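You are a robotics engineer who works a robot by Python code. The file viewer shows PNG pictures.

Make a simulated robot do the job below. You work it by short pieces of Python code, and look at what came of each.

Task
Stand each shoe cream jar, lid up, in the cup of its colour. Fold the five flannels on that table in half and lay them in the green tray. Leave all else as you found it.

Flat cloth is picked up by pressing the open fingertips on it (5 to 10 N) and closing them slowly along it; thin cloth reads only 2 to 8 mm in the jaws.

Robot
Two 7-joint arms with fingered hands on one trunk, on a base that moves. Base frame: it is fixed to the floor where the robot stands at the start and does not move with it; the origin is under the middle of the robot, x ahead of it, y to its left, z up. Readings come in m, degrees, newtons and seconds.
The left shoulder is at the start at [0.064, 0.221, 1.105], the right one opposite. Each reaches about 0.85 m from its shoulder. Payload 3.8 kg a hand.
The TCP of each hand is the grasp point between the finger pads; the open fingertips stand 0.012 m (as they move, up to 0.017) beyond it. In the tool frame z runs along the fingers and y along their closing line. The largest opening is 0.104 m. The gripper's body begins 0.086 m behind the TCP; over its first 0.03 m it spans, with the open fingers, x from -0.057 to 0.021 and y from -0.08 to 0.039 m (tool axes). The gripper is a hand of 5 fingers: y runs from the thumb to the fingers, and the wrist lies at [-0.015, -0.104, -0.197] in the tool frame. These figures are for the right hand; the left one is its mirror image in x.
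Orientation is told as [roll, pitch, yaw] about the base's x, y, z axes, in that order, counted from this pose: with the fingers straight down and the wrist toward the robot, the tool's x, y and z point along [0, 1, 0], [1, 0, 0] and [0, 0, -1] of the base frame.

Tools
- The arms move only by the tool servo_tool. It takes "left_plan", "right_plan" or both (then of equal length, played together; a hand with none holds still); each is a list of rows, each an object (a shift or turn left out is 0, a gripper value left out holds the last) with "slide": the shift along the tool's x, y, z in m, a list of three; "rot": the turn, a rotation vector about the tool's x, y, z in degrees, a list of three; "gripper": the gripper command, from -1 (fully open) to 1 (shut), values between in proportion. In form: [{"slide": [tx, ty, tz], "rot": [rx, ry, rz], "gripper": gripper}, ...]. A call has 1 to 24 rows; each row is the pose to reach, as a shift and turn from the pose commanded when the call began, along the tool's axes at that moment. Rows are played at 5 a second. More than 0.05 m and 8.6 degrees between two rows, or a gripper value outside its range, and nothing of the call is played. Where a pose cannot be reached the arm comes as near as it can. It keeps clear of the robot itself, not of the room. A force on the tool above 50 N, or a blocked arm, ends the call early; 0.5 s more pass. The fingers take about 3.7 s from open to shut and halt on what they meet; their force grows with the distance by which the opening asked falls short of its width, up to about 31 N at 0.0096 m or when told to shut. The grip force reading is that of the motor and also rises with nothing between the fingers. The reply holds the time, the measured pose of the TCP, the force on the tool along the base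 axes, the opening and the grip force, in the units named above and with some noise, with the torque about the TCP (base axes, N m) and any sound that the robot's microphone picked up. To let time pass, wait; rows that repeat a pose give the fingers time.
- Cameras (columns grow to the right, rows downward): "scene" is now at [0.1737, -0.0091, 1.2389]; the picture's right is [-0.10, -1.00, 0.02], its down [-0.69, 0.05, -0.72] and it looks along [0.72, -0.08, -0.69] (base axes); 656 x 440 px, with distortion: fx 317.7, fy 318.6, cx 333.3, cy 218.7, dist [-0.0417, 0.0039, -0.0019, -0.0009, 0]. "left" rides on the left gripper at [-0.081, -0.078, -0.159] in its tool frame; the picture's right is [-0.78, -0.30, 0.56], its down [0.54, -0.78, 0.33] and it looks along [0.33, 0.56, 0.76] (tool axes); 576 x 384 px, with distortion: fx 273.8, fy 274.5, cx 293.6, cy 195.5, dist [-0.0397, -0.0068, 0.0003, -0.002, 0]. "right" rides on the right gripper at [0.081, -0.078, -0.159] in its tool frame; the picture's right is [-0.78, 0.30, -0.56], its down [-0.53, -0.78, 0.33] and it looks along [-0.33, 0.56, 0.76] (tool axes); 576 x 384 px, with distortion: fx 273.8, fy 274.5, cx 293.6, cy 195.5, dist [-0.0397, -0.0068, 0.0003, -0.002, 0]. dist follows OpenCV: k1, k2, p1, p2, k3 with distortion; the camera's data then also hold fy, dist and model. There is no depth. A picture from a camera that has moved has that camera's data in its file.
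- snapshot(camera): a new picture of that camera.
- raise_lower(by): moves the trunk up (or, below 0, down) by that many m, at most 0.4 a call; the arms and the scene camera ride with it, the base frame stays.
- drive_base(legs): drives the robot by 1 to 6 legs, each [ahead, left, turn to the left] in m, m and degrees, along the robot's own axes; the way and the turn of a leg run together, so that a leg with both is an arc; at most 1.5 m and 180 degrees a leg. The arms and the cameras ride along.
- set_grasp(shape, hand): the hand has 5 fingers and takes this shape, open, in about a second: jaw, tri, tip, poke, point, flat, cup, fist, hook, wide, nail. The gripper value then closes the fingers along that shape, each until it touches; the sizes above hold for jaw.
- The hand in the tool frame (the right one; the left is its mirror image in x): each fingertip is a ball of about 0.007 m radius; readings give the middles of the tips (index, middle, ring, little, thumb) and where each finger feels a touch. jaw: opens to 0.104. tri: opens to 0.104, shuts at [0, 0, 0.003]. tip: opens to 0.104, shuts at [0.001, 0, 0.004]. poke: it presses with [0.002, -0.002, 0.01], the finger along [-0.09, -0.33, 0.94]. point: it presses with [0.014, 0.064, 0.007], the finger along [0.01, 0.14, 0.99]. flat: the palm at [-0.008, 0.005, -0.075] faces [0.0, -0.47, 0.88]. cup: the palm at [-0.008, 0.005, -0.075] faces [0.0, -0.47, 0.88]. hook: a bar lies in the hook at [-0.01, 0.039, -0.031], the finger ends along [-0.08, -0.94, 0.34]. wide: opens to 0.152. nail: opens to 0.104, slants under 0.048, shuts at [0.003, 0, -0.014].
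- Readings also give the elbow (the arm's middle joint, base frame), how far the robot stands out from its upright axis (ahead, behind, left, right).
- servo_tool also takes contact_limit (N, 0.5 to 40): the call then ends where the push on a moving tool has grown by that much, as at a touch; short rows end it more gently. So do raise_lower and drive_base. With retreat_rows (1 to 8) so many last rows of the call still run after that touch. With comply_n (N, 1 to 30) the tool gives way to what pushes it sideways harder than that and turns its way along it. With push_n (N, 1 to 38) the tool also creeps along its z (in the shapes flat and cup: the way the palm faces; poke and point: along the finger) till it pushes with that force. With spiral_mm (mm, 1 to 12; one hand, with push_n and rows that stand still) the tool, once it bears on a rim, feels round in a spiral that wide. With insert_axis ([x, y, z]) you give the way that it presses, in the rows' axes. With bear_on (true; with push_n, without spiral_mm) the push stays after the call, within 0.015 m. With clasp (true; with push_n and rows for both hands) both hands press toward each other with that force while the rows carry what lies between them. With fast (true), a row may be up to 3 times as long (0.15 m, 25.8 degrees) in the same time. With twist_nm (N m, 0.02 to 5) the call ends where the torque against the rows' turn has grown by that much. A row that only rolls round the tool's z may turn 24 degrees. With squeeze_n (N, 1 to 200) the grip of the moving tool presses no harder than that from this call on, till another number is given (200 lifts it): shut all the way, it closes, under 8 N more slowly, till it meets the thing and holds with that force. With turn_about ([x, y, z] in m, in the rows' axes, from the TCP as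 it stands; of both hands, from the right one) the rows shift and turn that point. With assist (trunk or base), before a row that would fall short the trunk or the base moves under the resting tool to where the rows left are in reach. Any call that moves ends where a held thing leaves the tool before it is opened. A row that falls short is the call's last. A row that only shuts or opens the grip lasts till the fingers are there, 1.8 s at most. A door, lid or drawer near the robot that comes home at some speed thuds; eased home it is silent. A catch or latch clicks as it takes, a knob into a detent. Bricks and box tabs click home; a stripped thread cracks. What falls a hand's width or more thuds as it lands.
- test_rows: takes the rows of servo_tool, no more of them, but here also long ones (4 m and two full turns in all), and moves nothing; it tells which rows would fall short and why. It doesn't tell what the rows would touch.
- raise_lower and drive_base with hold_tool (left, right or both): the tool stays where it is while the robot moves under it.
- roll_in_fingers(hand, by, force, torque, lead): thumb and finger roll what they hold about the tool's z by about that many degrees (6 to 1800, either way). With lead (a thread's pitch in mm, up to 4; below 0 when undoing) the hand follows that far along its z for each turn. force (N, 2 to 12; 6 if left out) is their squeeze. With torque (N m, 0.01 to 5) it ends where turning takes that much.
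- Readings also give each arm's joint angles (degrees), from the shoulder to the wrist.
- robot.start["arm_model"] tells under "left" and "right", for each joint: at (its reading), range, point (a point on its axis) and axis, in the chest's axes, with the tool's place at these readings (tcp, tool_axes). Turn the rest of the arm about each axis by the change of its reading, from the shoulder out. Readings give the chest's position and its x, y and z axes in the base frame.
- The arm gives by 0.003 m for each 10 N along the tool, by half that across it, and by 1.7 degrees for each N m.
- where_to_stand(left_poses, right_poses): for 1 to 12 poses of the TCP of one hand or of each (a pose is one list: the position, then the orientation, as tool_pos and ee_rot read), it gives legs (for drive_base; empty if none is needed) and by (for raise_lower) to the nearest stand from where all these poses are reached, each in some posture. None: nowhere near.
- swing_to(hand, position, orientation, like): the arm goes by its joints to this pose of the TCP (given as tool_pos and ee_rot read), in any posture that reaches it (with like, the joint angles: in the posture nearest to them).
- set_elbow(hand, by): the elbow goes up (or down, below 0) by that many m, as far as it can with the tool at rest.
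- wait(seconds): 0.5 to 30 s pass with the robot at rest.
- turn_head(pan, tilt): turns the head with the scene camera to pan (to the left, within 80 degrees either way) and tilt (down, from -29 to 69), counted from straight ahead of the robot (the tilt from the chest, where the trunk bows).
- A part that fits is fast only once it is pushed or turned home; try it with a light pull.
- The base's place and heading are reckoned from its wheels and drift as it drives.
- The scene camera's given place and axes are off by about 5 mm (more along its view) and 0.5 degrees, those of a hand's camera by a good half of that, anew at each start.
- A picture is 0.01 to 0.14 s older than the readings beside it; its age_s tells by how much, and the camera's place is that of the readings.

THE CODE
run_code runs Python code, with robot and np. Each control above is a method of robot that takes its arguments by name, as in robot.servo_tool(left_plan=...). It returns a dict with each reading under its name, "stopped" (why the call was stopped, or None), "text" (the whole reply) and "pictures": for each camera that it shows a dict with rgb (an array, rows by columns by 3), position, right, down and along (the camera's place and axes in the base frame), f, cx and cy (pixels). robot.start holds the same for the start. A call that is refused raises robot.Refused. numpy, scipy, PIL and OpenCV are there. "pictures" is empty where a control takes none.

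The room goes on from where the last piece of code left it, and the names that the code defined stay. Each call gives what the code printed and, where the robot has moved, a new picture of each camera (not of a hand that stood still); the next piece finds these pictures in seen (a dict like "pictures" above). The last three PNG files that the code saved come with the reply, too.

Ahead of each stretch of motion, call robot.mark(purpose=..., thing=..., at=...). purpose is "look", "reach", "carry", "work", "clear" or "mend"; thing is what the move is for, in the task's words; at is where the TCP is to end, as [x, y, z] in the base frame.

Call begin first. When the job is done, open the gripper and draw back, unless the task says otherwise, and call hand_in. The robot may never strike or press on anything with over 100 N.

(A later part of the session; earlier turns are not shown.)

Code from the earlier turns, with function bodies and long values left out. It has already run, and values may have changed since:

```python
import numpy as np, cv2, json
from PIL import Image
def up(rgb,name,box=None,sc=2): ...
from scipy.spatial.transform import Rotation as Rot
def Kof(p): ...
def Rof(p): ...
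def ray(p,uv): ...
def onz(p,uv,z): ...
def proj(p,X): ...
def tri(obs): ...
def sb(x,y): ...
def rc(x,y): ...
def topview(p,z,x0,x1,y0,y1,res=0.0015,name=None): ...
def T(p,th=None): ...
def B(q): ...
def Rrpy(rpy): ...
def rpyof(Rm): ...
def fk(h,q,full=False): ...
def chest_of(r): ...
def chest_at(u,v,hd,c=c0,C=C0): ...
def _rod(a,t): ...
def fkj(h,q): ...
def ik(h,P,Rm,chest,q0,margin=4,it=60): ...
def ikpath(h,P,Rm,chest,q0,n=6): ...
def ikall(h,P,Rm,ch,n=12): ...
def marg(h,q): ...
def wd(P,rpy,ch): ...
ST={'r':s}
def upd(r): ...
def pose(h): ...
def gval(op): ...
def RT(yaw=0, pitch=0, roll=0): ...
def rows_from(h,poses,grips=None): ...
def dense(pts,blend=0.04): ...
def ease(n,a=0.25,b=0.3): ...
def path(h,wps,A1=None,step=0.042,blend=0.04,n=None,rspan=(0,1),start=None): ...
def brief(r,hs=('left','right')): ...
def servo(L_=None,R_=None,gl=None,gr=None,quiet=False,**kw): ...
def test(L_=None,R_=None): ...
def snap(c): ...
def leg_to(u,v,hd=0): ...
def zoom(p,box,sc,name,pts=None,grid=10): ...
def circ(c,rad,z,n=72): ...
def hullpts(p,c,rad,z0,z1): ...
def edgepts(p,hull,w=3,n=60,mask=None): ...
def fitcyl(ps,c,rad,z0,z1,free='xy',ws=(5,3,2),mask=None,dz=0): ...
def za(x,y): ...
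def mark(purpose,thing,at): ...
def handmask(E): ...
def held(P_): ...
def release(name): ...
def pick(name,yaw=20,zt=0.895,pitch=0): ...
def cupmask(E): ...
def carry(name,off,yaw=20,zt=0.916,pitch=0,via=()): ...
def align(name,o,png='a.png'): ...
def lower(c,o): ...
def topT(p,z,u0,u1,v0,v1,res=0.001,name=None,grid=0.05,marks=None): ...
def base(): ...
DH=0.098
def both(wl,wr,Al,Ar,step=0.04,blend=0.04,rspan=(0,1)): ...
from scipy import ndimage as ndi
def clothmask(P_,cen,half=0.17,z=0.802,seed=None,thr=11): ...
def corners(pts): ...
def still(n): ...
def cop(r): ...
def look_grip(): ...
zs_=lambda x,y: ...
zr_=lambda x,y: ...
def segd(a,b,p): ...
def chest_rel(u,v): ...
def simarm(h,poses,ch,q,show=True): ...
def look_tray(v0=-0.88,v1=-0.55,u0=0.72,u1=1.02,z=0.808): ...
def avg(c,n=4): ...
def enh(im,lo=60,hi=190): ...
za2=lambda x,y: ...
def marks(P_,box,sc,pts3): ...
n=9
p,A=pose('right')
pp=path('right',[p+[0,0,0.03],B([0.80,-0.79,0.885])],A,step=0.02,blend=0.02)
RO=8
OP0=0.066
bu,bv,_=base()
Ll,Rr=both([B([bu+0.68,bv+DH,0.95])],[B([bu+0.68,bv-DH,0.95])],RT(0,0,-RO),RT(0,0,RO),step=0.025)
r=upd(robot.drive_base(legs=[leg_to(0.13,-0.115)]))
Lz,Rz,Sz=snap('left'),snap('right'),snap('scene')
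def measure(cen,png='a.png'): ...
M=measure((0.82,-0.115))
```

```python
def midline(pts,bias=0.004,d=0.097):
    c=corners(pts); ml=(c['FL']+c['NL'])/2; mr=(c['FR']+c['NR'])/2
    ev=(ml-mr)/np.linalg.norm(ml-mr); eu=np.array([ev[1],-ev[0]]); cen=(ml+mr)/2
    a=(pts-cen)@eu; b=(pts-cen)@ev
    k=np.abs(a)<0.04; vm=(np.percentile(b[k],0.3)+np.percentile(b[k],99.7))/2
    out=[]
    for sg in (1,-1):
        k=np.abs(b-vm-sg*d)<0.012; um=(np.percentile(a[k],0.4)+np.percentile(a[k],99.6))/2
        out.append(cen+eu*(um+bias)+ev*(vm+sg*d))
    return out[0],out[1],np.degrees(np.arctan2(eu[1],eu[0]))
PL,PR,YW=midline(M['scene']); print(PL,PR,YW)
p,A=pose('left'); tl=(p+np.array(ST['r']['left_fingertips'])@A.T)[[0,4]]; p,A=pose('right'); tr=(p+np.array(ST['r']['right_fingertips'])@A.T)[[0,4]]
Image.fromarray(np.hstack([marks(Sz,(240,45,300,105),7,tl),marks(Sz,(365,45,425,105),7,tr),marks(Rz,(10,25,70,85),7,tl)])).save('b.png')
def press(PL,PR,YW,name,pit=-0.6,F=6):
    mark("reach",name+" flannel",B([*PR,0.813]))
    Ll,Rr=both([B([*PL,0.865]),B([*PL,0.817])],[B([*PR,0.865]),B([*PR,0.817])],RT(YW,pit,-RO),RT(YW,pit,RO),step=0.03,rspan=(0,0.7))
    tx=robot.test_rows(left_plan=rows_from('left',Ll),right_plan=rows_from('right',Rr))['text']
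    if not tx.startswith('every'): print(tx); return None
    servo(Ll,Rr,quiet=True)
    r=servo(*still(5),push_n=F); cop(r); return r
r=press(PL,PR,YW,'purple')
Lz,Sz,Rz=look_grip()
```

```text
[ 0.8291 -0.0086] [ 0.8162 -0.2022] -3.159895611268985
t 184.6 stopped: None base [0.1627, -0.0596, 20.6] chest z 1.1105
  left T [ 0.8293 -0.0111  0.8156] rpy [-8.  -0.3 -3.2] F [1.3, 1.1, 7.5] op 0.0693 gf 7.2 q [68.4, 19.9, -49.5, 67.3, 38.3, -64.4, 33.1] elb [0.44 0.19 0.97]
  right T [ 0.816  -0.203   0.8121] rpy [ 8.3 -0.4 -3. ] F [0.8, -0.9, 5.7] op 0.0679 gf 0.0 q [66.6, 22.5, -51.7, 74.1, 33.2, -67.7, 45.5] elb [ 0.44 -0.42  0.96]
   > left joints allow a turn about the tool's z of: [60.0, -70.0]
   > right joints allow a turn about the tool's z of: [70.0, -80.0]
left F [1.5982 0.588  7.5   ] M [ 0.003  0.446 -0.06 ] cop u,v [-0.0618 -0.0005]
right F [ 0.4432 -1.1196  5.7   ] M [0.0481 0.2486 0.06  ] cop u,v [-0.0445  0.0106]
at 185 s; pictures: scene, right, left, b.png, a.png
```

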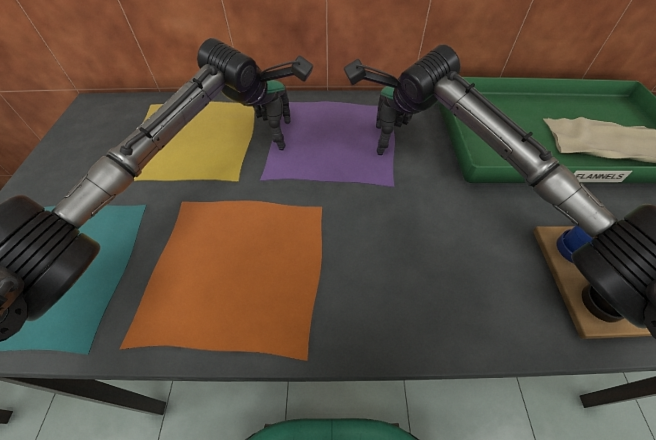

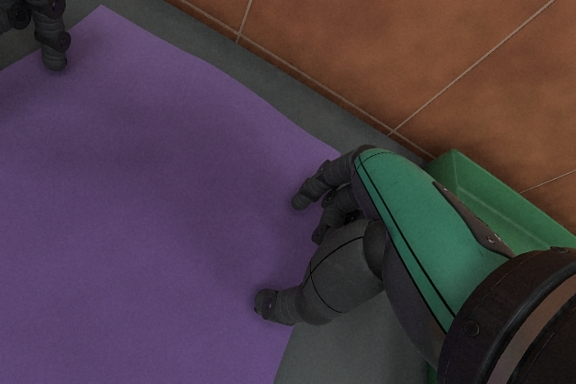

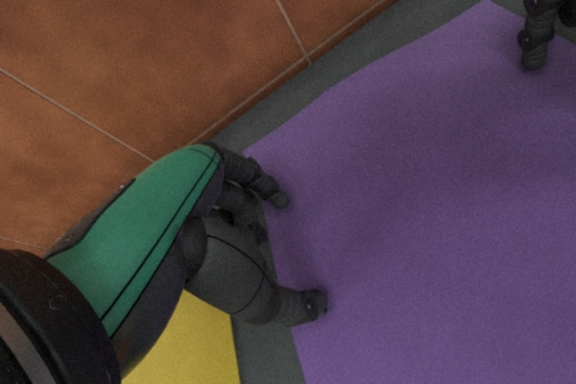

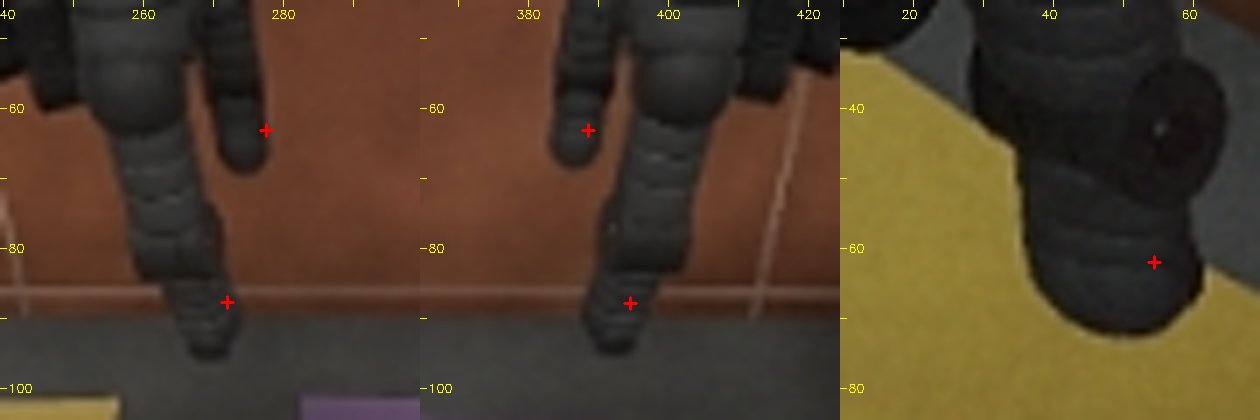

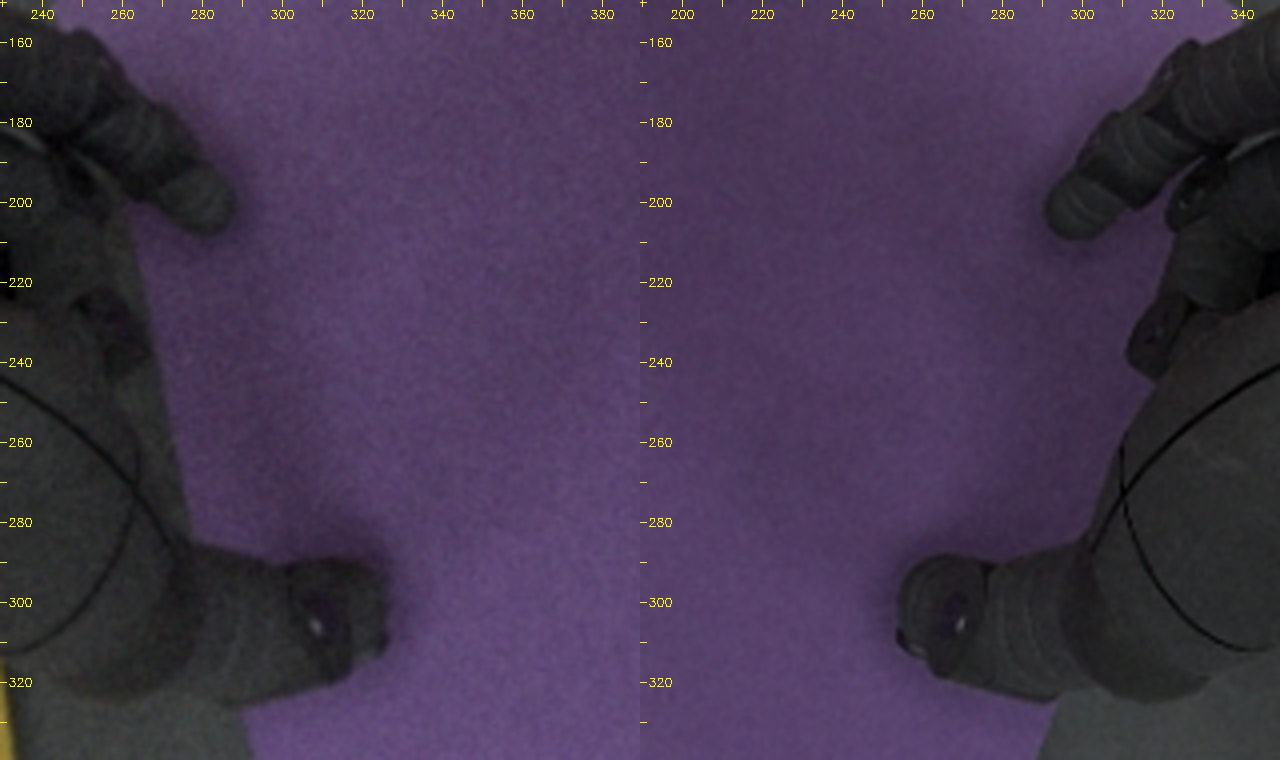

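```python
def tilt(h,deg):
    p,A=pose(h); return p,Rot.from_rotvec(B([0,1,0])*np.radians(deg)).as_matrix()@A
Ll=[tilt('left',1.2)]+[tilt('left',2.4)]*4; Rr=[tilt('right',1)]+[tilt('right',2)]*4
r=servo(Ll,Rr,push_n=6); cop(r); print(r['left_fingertips'],r['right_fingertips'])
```

```text
t 186.1 stopped: None base [0.1627, -0.0596, 20.6] chest z 1.1105
  left T [ 0.8295 -0.0117  0.8156] rpy [-8.2  1.1 -3.2] F [0.4, 0.0, 6.2] op 0.0412 gf 0.7 q [69.2, 19.1, -49.3, 65.5, 39.3, -65.3, 32.2] elb [0.44 0.19 0.97]
  right T [ 0.8158 -0.2028  0.8119] rpy [ 8.2  0.6 -3. ] F [-0.1, -0.8, 5.2] op 0.0679 gf 0.0 q [67.1, 22.0, -51.6, 73.0, 34.0, -68.3, 44.8] elb [ 0.44 -0.42  0.96]
   > left joints allow a turn about the tool's z of: [60.0, -60.0]
   > right joints allow a turn about the tool's z of: [70.0, -70.0]
left F [ 0.3758 -0.1371  6.2   ] M [-0.0693 -0.1025 -0.02  ] cop u,v [ 0.0159 -0.0109]
right F [-0.3681 -0.7173  5.2   ] M [-0.0044 -0.1581 -0.01  ] cop u,v [0.0312 0.0007]
[[0.0002, 0.0254, 0.003], [0.0097, -0.0045, -0.0491], [0.0251, -0.007, -0.0569], [0.0353, -0.0081, -0.0644], [0.0001, -0.0292, 0.0033]] [[0.0002, 0.0399, 0.004], [-0.0091, -0.0028, -0.0467], [-0.0244, -0.0073, -0.055], [-0.0364, -0.0081, -0.062], [-0.0002, -0.0412, 0.003]]
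at 186 s; pictures: scene, left
```

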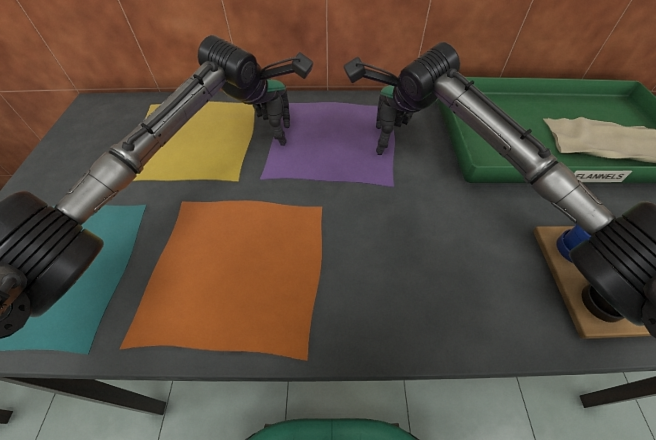

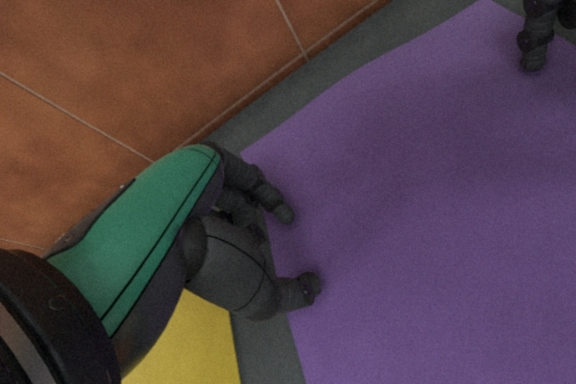

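```python
Lz,Sz,Rz=look_grip(); print(robot.test_rows(left_plan=[{'slide':[0,0,0]}])['text'])
look_tray(-0.27,0.07,0.66,0.99,0.802)
```

```text
every row is in reach
left fingertips at the last pose, as now bent (base frame): [[0.806, 0.281, 0.806], [0.776, 0.288, 0.858], [0.768, 0.304, 0.864], [0.764, 0.315, 0.869], [0.755, 0.265, 0.808]]
at 186 s; pictures: scene, a.png, b.png
```

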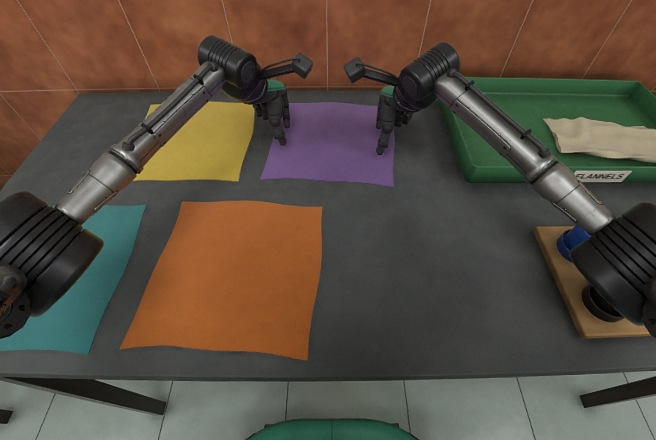

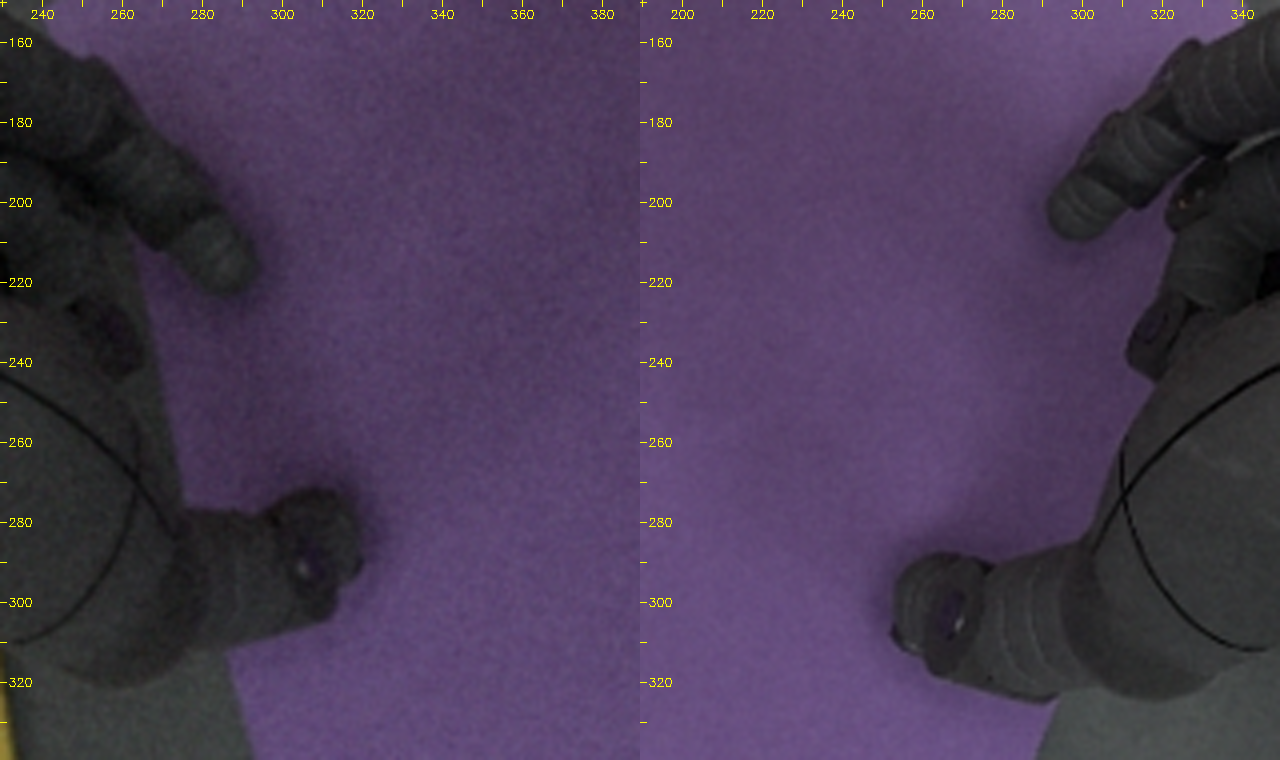

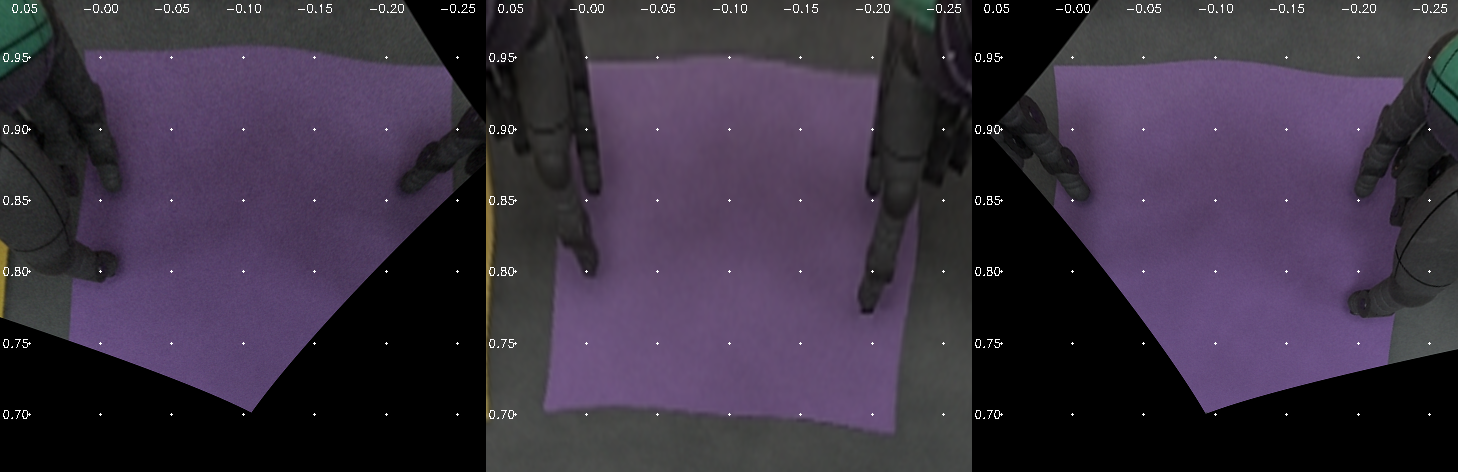

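```python
mark("mend","purple flannel",B([*PL,0.814]))
A=RT(YW,0.4,-RO)
r=servo(L_=[(B([*PL,0.821]),A)]*5+[(B([*PL,0.8175]),A)],gl=[None]+[gval(0.068)]*5)
mark("work","purple flannel",B([*PR,0.813]))
Ll=[pose('left')]*4; Rr=[tilt('right',-0.5)]*4
r=servo(Ll,Rr,push_n=6); cop(r)
n=12
r=servo(*still(n),gl=[1]*n,gr=[1]*n,push_n=6,squeeze_n=15); cop(r); print(r['left_fingertips'],r['right_fingertips'])
Lz,Sz,Rz=look_grip(); look_tray(-0.27,0.07,0.66,0.99,0.802)
```

```text
t 188.2 stopped: None base [0.1627, -0.0596, 20.6] chest z 1.1105
  left T [ 0.8279 -0.0084  0.8157] rpy [-7.8  0.7 -3.2] F [0.5, 0.5, 3.8] op 0.0684 gf 0.1 q [68.8, 19.7, -49.3, 66.7, 38.8, -65.4, 32.4] elb [0.44 0.19 0.97]
   > left joints allow a turn about the tool's z of: [60.0, -70.0]
t 189.5 stopped: None base [0.1627, -0.0595, 20.6] chest z 1.1105
  left T [ 0.8283 -0.0085  0.8151] rpy [-7.8  0.5 -3.1] F [0.8, 0.9, 5.8] op 0.0664 gf 0.1 q [68.6, 19.8, -49.3, 66.8, 38.6, -65.1, 32.6] elb [0.44 0.19 0.97]
  right T [ 0.8155 -0.2027  0.8118] rpy [ 8.2  0.6 -3. ] F [-0.9, -1.9, 6.1] op 0.0676 gf 0.1 q [67.0, 22.1, -51.6, 73.2, 34.0, -68.3, 44.9] elb [ 0.44 -0.42  0.96]
   > left joints allow a turn about the tool's z of: [60.0, -70.0]
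   > right joints allow a turn about the tool's z of: [70.0, -70.0]
left F [1.06   0.5714 5.8   ] M [ 0.0118 -0.1427  0.03  ] cop u,v [0.0226 0.001 ]
right F [-1.4966 -1.4766  6.1   ] M [ 0.0476 -0.2196  0.    ] cop u,v [0.0387 0.0105]
t 191.8 stopped: stopped in row 1 (left hand): the held thing left the tool; the commanded pose is now the measured one base [0.1626, -0.0596, 20.6] chest z 1.1103
  left T [ 0.8298 -0.0091  0.8156] rpy [-7.8  0.5 -3.2] F [-0.9, -0.6, 2.5] op 0.0238 gf 0.0 q [68.8, 19.7, -49.3, 66.6, 38.7, -65.1, 32.4] elb [0.44 0.19 0.97]
  right T [ 0.8171 -0.2034  0.8119] rpy [ 8.2  0.5 -3. ] F [0.0, -0.2, 0.0] op 0.0267 gf 15.0 q [67.2, 22.0, -51.5, 72.9, 34.0, -68.2, 44.7] elb [ 0.44 -0.42  0.96]
   > left joints allow a turn about the tool's z of: [60.0, -70.0]
   > right joints allow a turn about the tool's z of: [70.0, -70.0]
   > stopped in row 1 (left hand): the held thing left the tool; the commanded pose is now the measured one
left F [-1.0511 -0.2553  2.5   ] M [-0.0179  0.0385 -0.02  ] cop u,v [-0.0108 -0.006 ]
code40:4: RuntimeWarning: divide by zero encountered in scalar divide
  F=T(r[h+'_force']);M=T(r[h+'_ft_torque']); print(h,'F',F,'M',M,'cop u,v',np.round([(-M[1]+(-0.011)*F[0])/F[2],(M[0]+(-0.011)*F[1])/F[2]],4))
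right F [-0.0685 -0.1879  0.    ] M [ 0.041  -0.0043  0.01  ] cop u,v [inf inf]
[[-0.0018, 0.0214, 0.0042], [0.0087, -0.0041, -0.0477], [0.0239, -0.0073, -0.055], [0.0369, -0.0077, -0.0621], [0.0003, -0.0157, 0.0031]] [[0.0026, 0.009, 0.0001], [-0.0091, -0.0037, -0.0534], [-0.0244, -0.0063, -0.061], [-0.0357, -0.008, -0.067], [0.0017, -0.0082, -0.0005]]
at 192 s; pictures: scene, right, left, a.png, b.png
```

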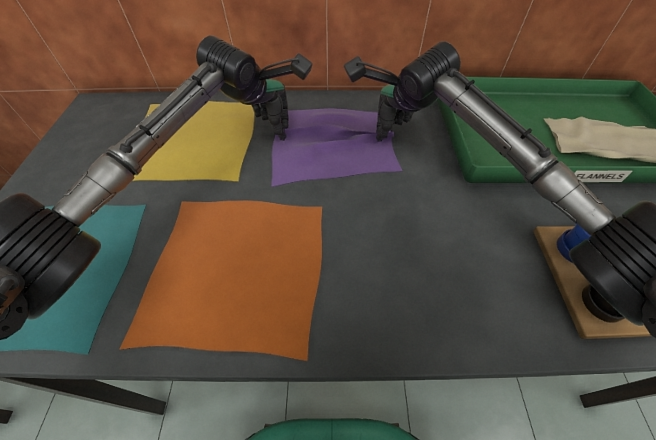

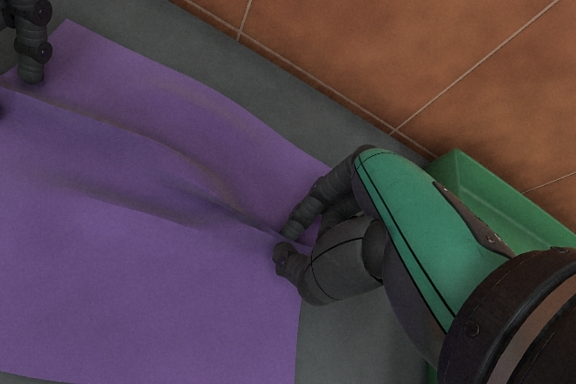

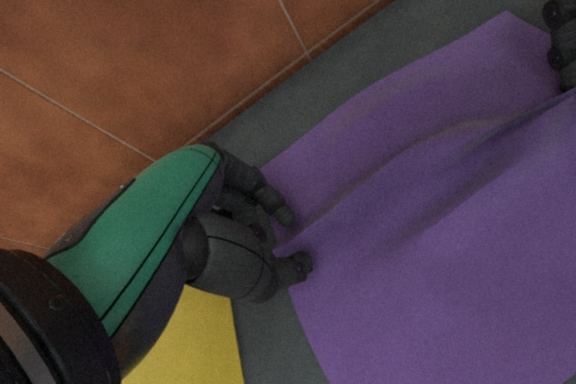

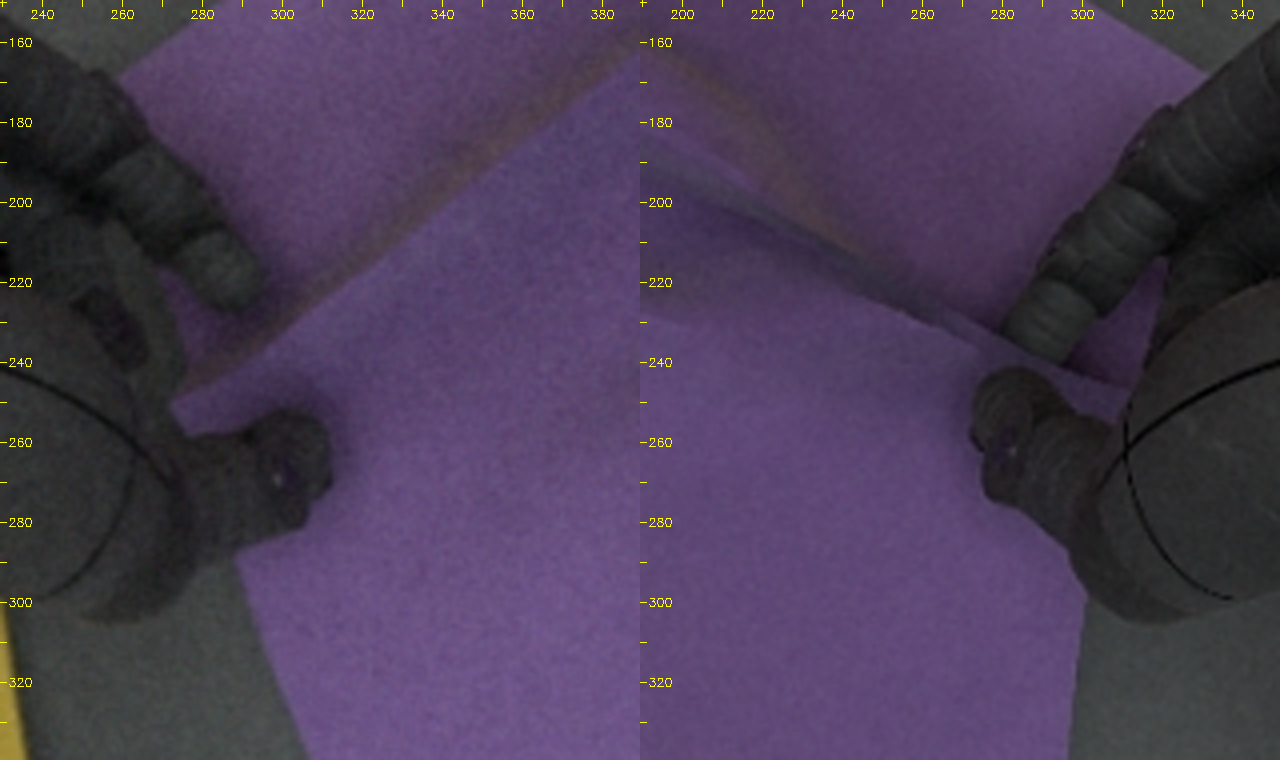

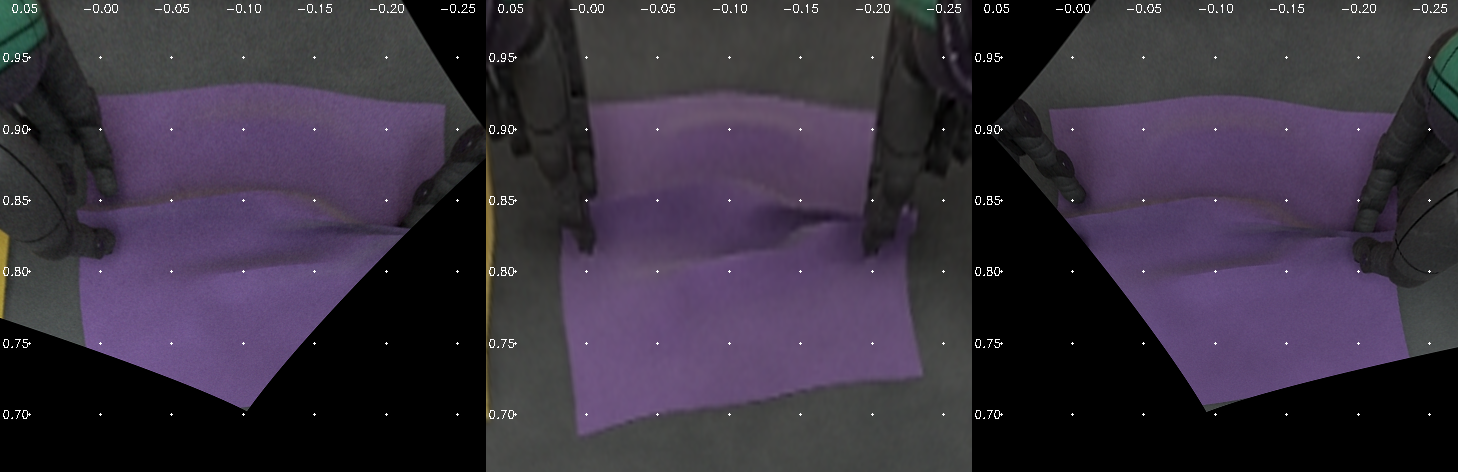

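```python
mark("mend","purple flannel",B([0.81,-0.018,0.814]))
A=RT(YW,0,-RO)
pl=[(B([0.829,-0.009,0.823]),A),(B([0.828,-0.009,0.833]),A)]+[(B([0.828-0.004*i,-0.009-0.0018*i,0.84]),A) for i in range(1,6)]
r=servo(L_=pl,gl=[gval(0.078)]*len(pl))
Lz,Sz,Rz=look_grip(); look_tray(-0.27,0.07,0.66,0.99,0.802)
```

```text
t 194.0 stopped: None base [0.1627, -0.0596, 20.6] chest z 1.1106
  left T [ 0.8087 -0.0175  0.8381] rpy [-7.8  0.1 -3.2] F [0.7, 0.1, -0.4] op 0.0786 gf 0.1 q [67.6, 22.2, -48.7, 75.5, 37.6, -70.0, 36.4] elb [0.43 0.2  0.97]
   > left joints allow a turn about the tool's z of: [70.0, -80.0]
at 194 s; pictures: scene, right, left, a.png, b.png
```

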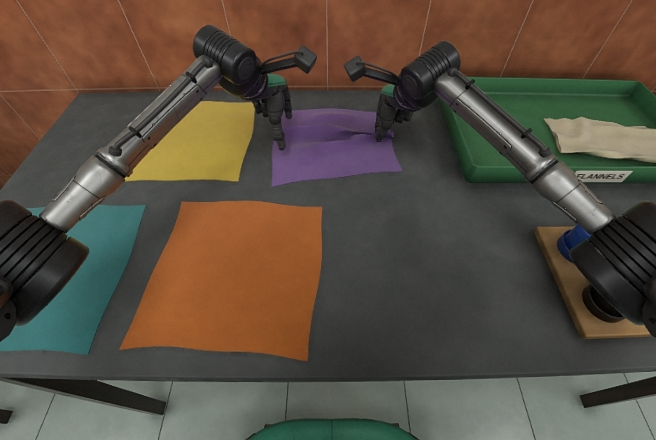

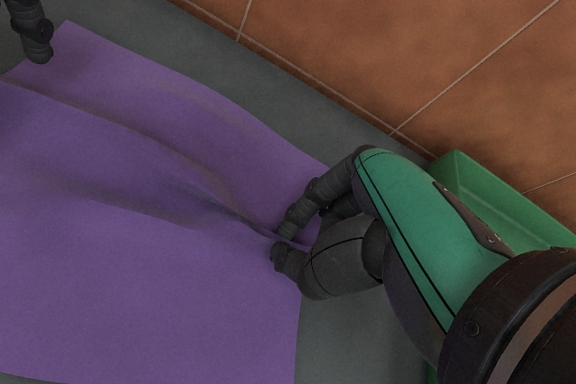

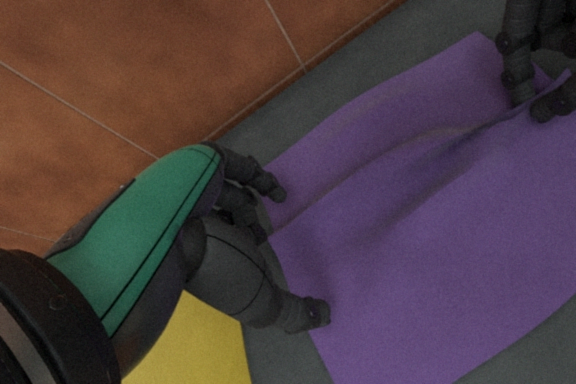

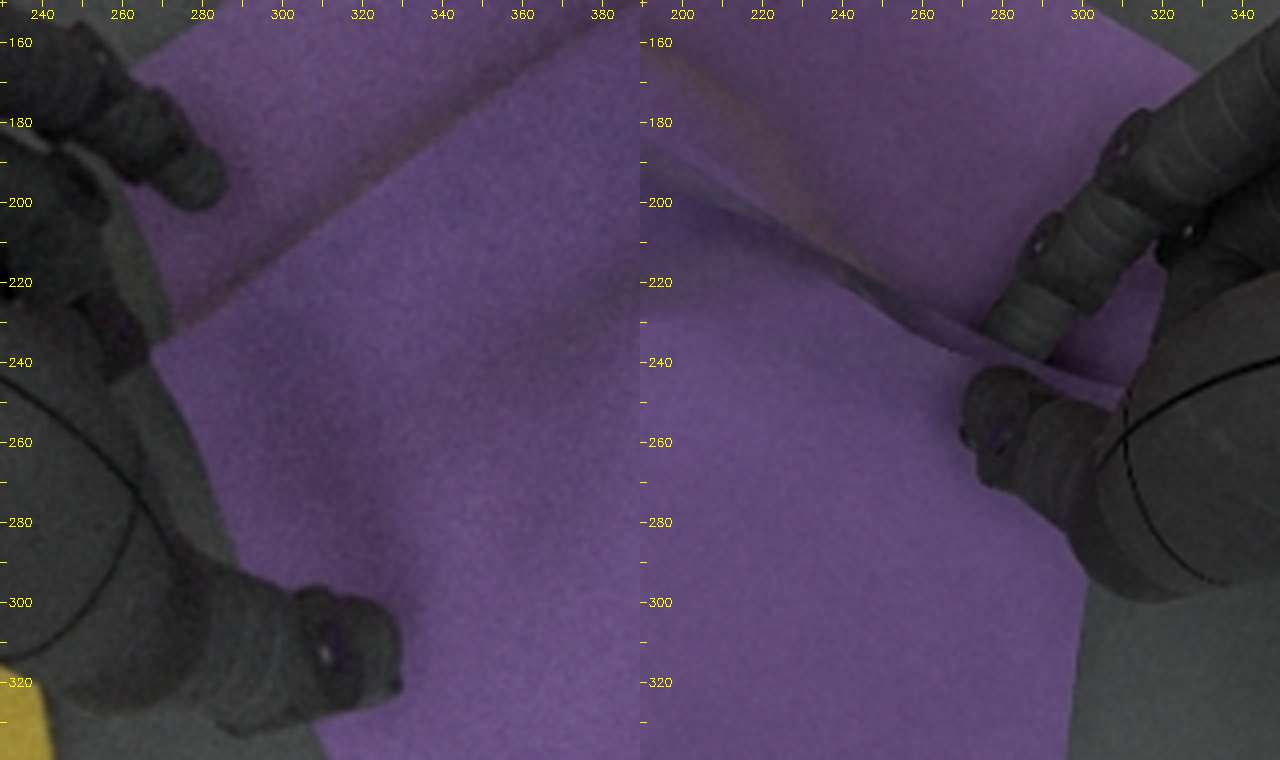

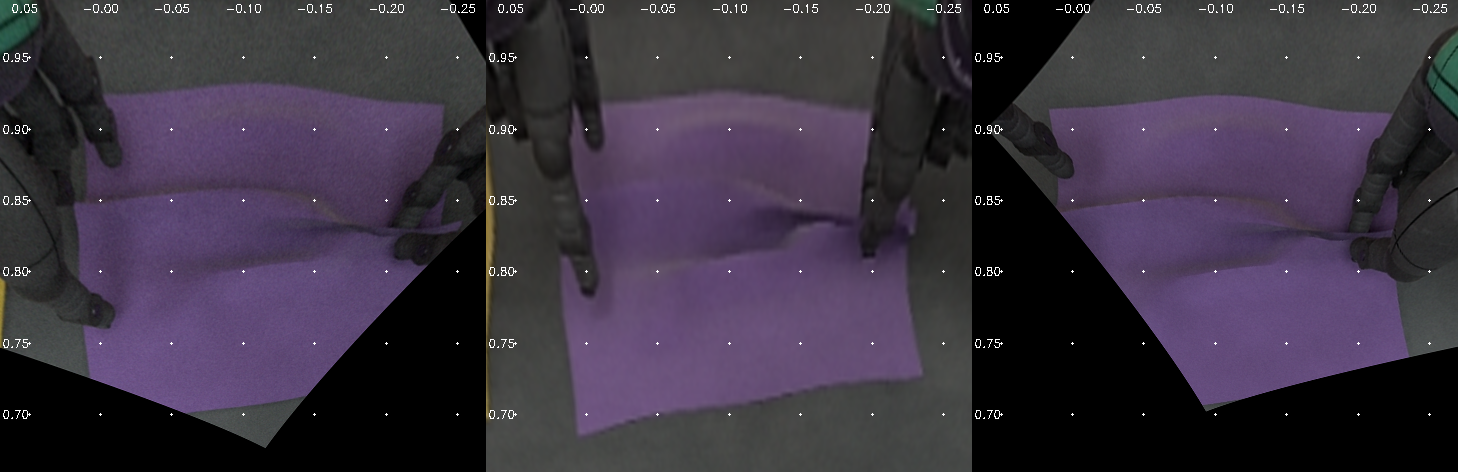

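```python
A=RT(0,0.1,-RO); PL=np.array([0.805,-0.0195])
r=servo(L_=[(B([*PL,z]),A) for z in (0.831,0.824,0.819)],gl=[gval(0.082)]*3,quiet=True)
r=servo(L_=[pose('left')]*4,push_n=6); cop(r); print(r['left_fingertips'])
Lz,Sz,Rz=look_grip()
```

```text
t 196.1 stopped: None base [0.1627, -0.0596, 20.6] chest z 1.1108
  left T [ 0.8051 -0.0206  0.8141] rpy [-8.4 -0.1  0.2] F [0.2, 0.7, 6.7] op 0.0821 gf 0.1 q [64.9, 21.7, -49.2, 75.9, 33.7, -68.4, 41.2] elb [0.43 0.2  0.95]
   > left joints allow a turn about the tool's z of: [80.0, -80.0]
left F [0.4278 0.5891 6.7   ] M [-0.0144  0.1649 -0.01  ] cop u,v [-0.0253 -0.0031]
right F [-0.0089 -0.3161  2.4   ] M [0.0616 0.0521 0.02  ] cop u,v [-0.0216  0.0271]
[[0.0004, 0.0482, 0.0037], [0.0087, -0.0041, -0.0477], [0.0239, -0.0073, -0.055], [0.0369, -0.0077, -0.0621], [0.0002, -0.0487, 0.003]]
at 196 s; pictures: scene, left, a.png
```

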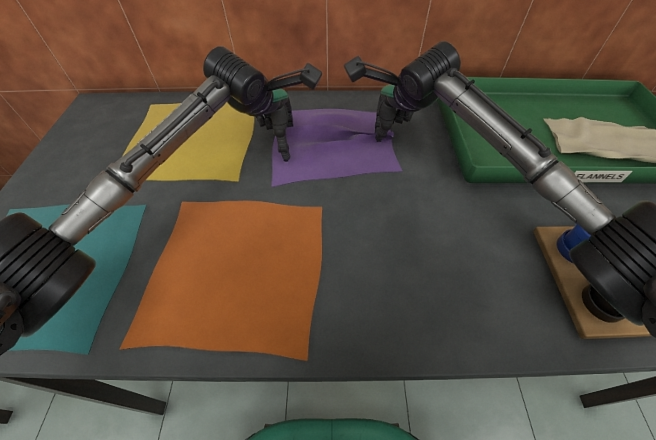

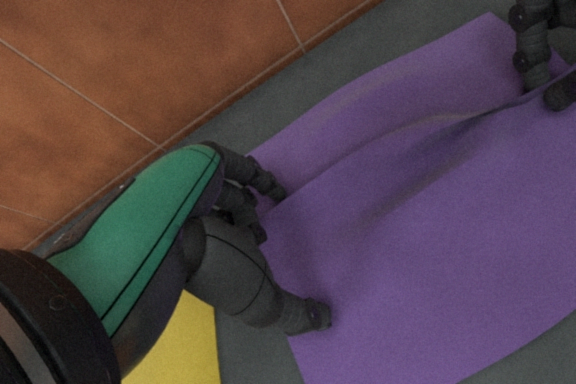

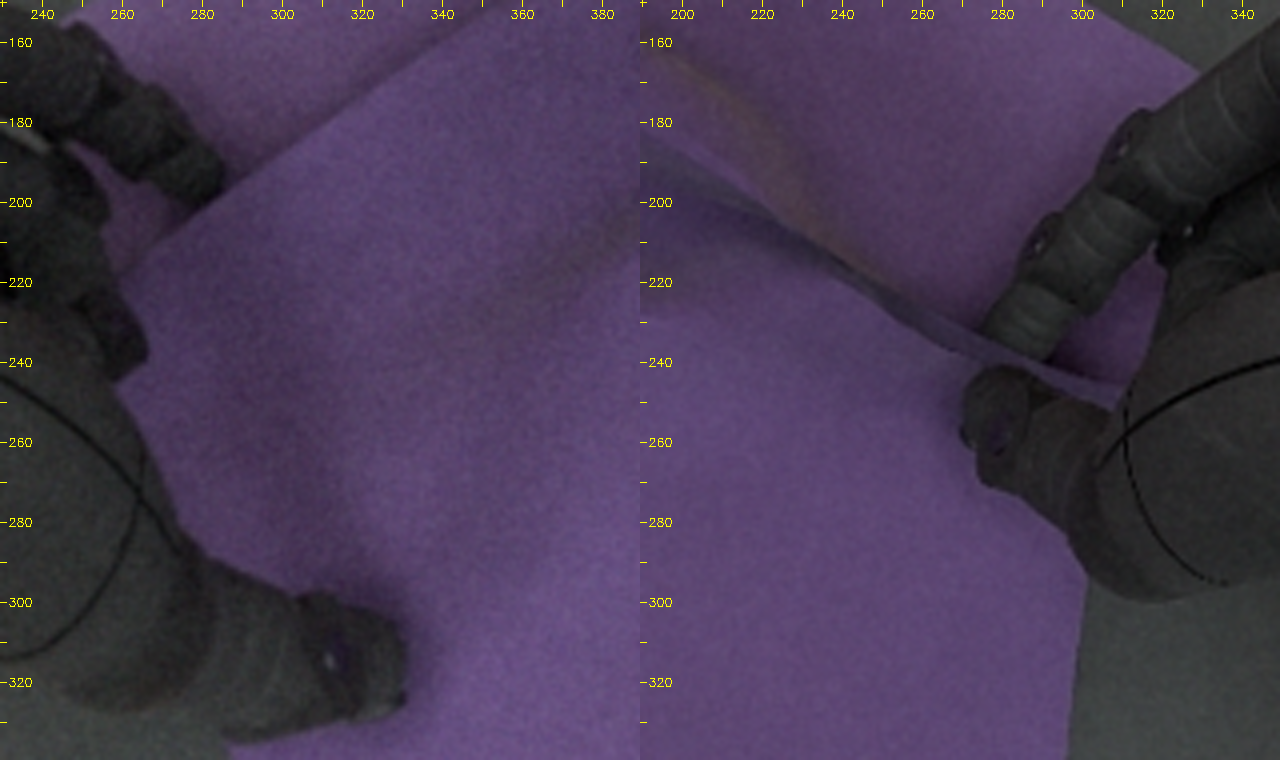

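```python
mark("work","purple flannel",B([*PL,0.814]))
z0=[{'slide':[0,0,0],'rot':[0,0,0],'gripper':1}]
r=upd(robot.servo_tool(left_plan=z0*8,squeeze_n=15)); brief(r); cop(r); print(r['left_fingertips'],r['right_fingertips'])
Lz,Sz,Rz=look_grip(); look_tray(-0.27,0.07,0.66,0.99,0.802)
```

```text
t 199.2 stopped: None base [0.1627, -0.0596, 20.6] chest z 1.1107
  left T [ 0.8044 -0.0221  0.8144] rpy [-8.5 -0.1  0.1] F [-0.8, -0.7, 6.7] op 0.0093 gf 15.1 q [64.8, 21.6, -49.2, 76.0, 33.7, -68.5, 41.3] elb [0.43 0.2  0.95]
  right T [ 0.8172 -0.2037  0.813 ] rpy [ 8.3  0.5 -3. ] F [-0.4, -0.3, 2.8] op 0.0099 gf 14.9 q [67.2, 21.9, -51.5, 72.8, 34.1, -68.3, 44.6] elb [ 0.44 -0.42  0.96]
   > left joints allow a turn about the tool's z of: [80.0, -80.0]
left F [-0.9914 -0.3835  6.7   ] M [-0.0179  0.0385  0.    ] cop u,v [-0.0041 -0.002 ]
right F [-0.4786 -0.1448  2.8   ] M [0.0795 0.0136 0.02  ] cop u,v [-0.003  0.029]
[[-0.0014, 0.0049, 0.002], [0.0089, -0.0035, -0.0591], [0.0259, -0.0041, -0.0649], [0.0371, -0.0058, -0.0699], [-0.0012, -0.0099, 0.0019]] [[0.0042, 0.0094, 0.0028], [-0.0092, -0.0028, -0.0592], [-0.025, -0.0038, -0.0655], [-0.037, -0.0059, -0.0694], [0.0023, -0.0066, 0.0015]]
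at 199 s; pictures: scene, left, a.png, b.png
```

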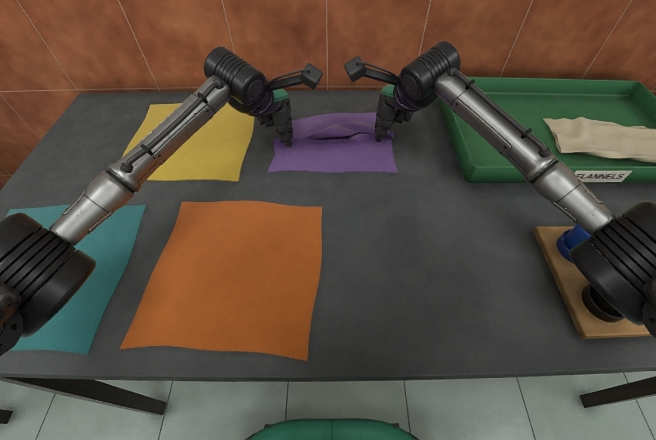

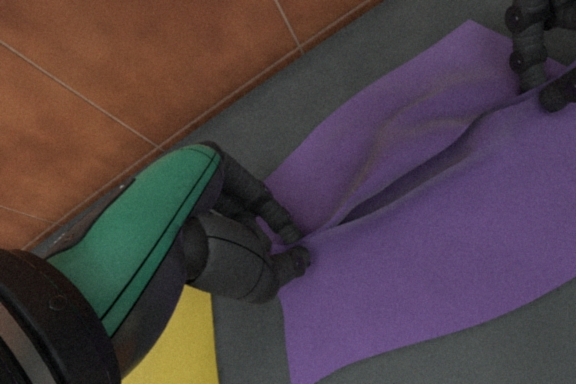

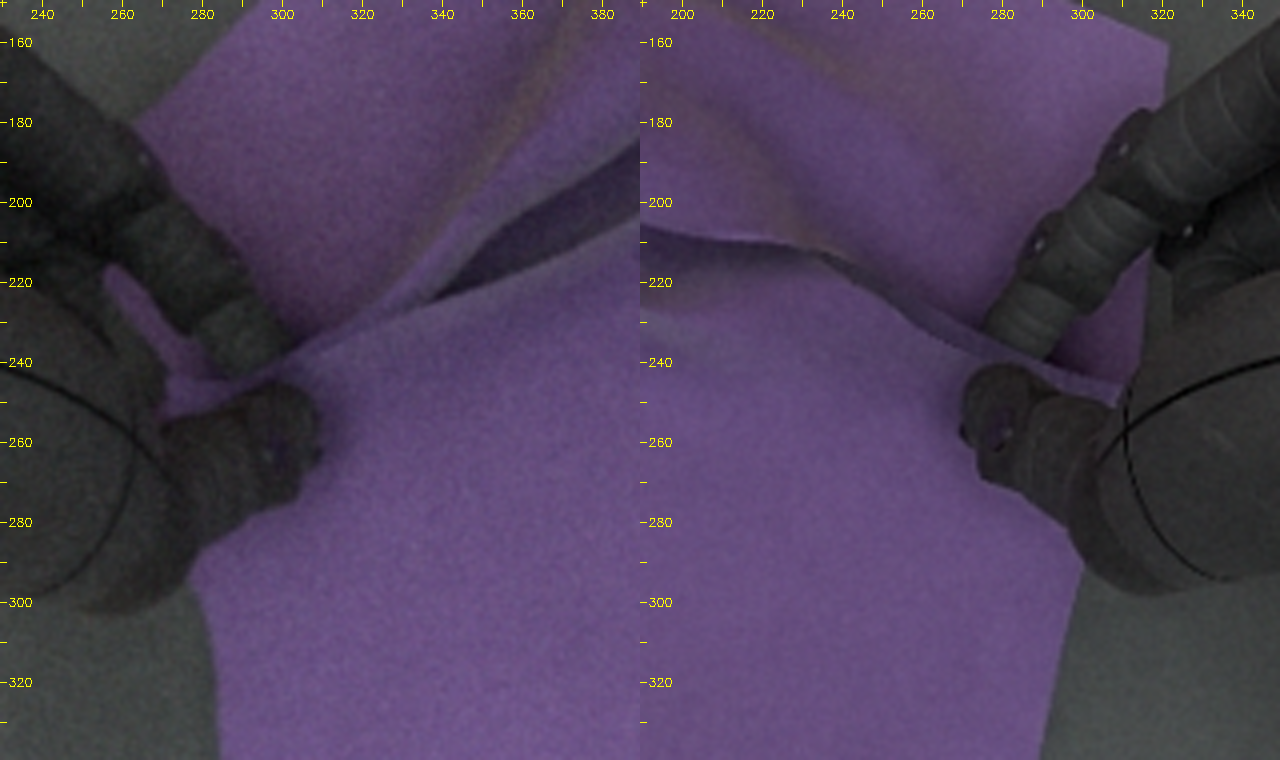

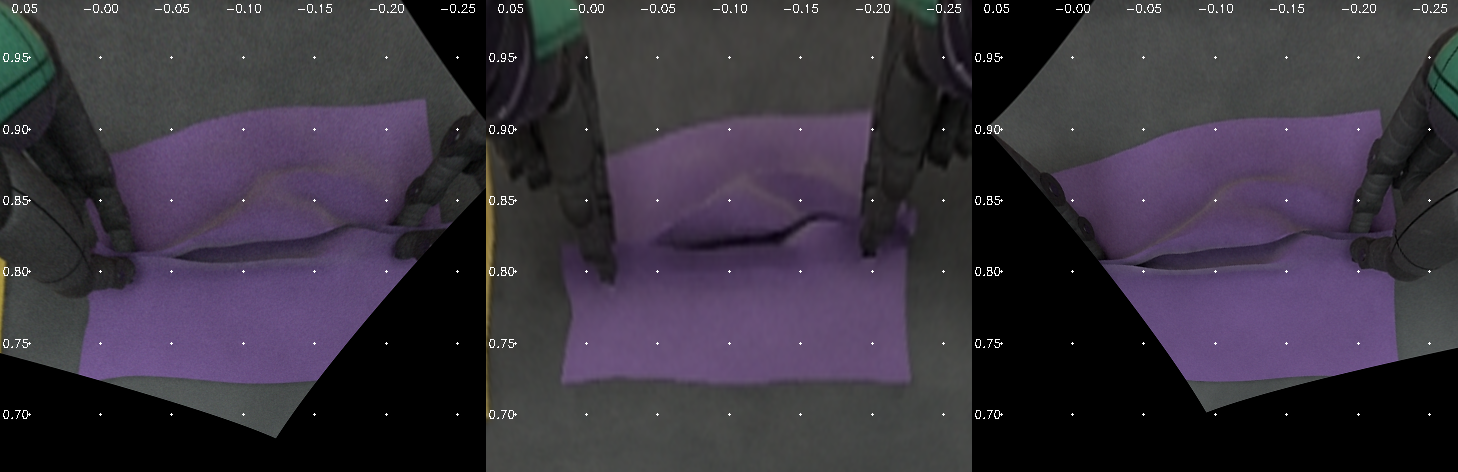

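```python
mark("work","purple flannel",B([0.82,-0.203,0.98]))
pl_,pr_=pose('left'),pose('right')
Ll,Rr=both([pl_[0]+[0,0,0.05],B([0.84,-0.021,0.965])],[pr_[0]+[0,0,0.055],B([0.84,-0.204,0.98])],RT(0,-15,-RO-1),RT(0,-15,RO+1),step=0.02,blend=0.04,rspan=(0.3,1))
r=servo(Ll,Rr)
Lz,Sz,Rz=look_grip(); zoom(Sz,(250,10,420,130),7,'b.png');
```

```text
t 201.8 stopped: None base [0.1627, -0.0596, 20.6] chest z 1.1097
  left T [ 0.8412 -0.0206  0.9606] rpy [ -8.6 -14.9  -0.2] F [0.6, -0.3, -0.2] op 0.0087 gf 14.8 q [74.0, 23.0, -46.2, 82.4, 30.7, -69.9, 41.9] elb [0.45 0.21 0.99]
  right T [ 0.8407 -0.2034  0.9783] rpy [  8.9 -14.7   0.3] F [0.2, -0.3, 0.1] op 0.0096 gf 14.9 q [76.2, 25.2, -46.6, 83.3, 33.3, -71.4, 42.5] elb [ 0.45 -0.43  1.01]
   > left joints allow a turn about the tool's z of: [90.0, -90.0]
   > right joints allow a turn about the tool's z of: [90.0, -90.0]
at 202 s; pictures: scene, right, left, a.png, b.png
```

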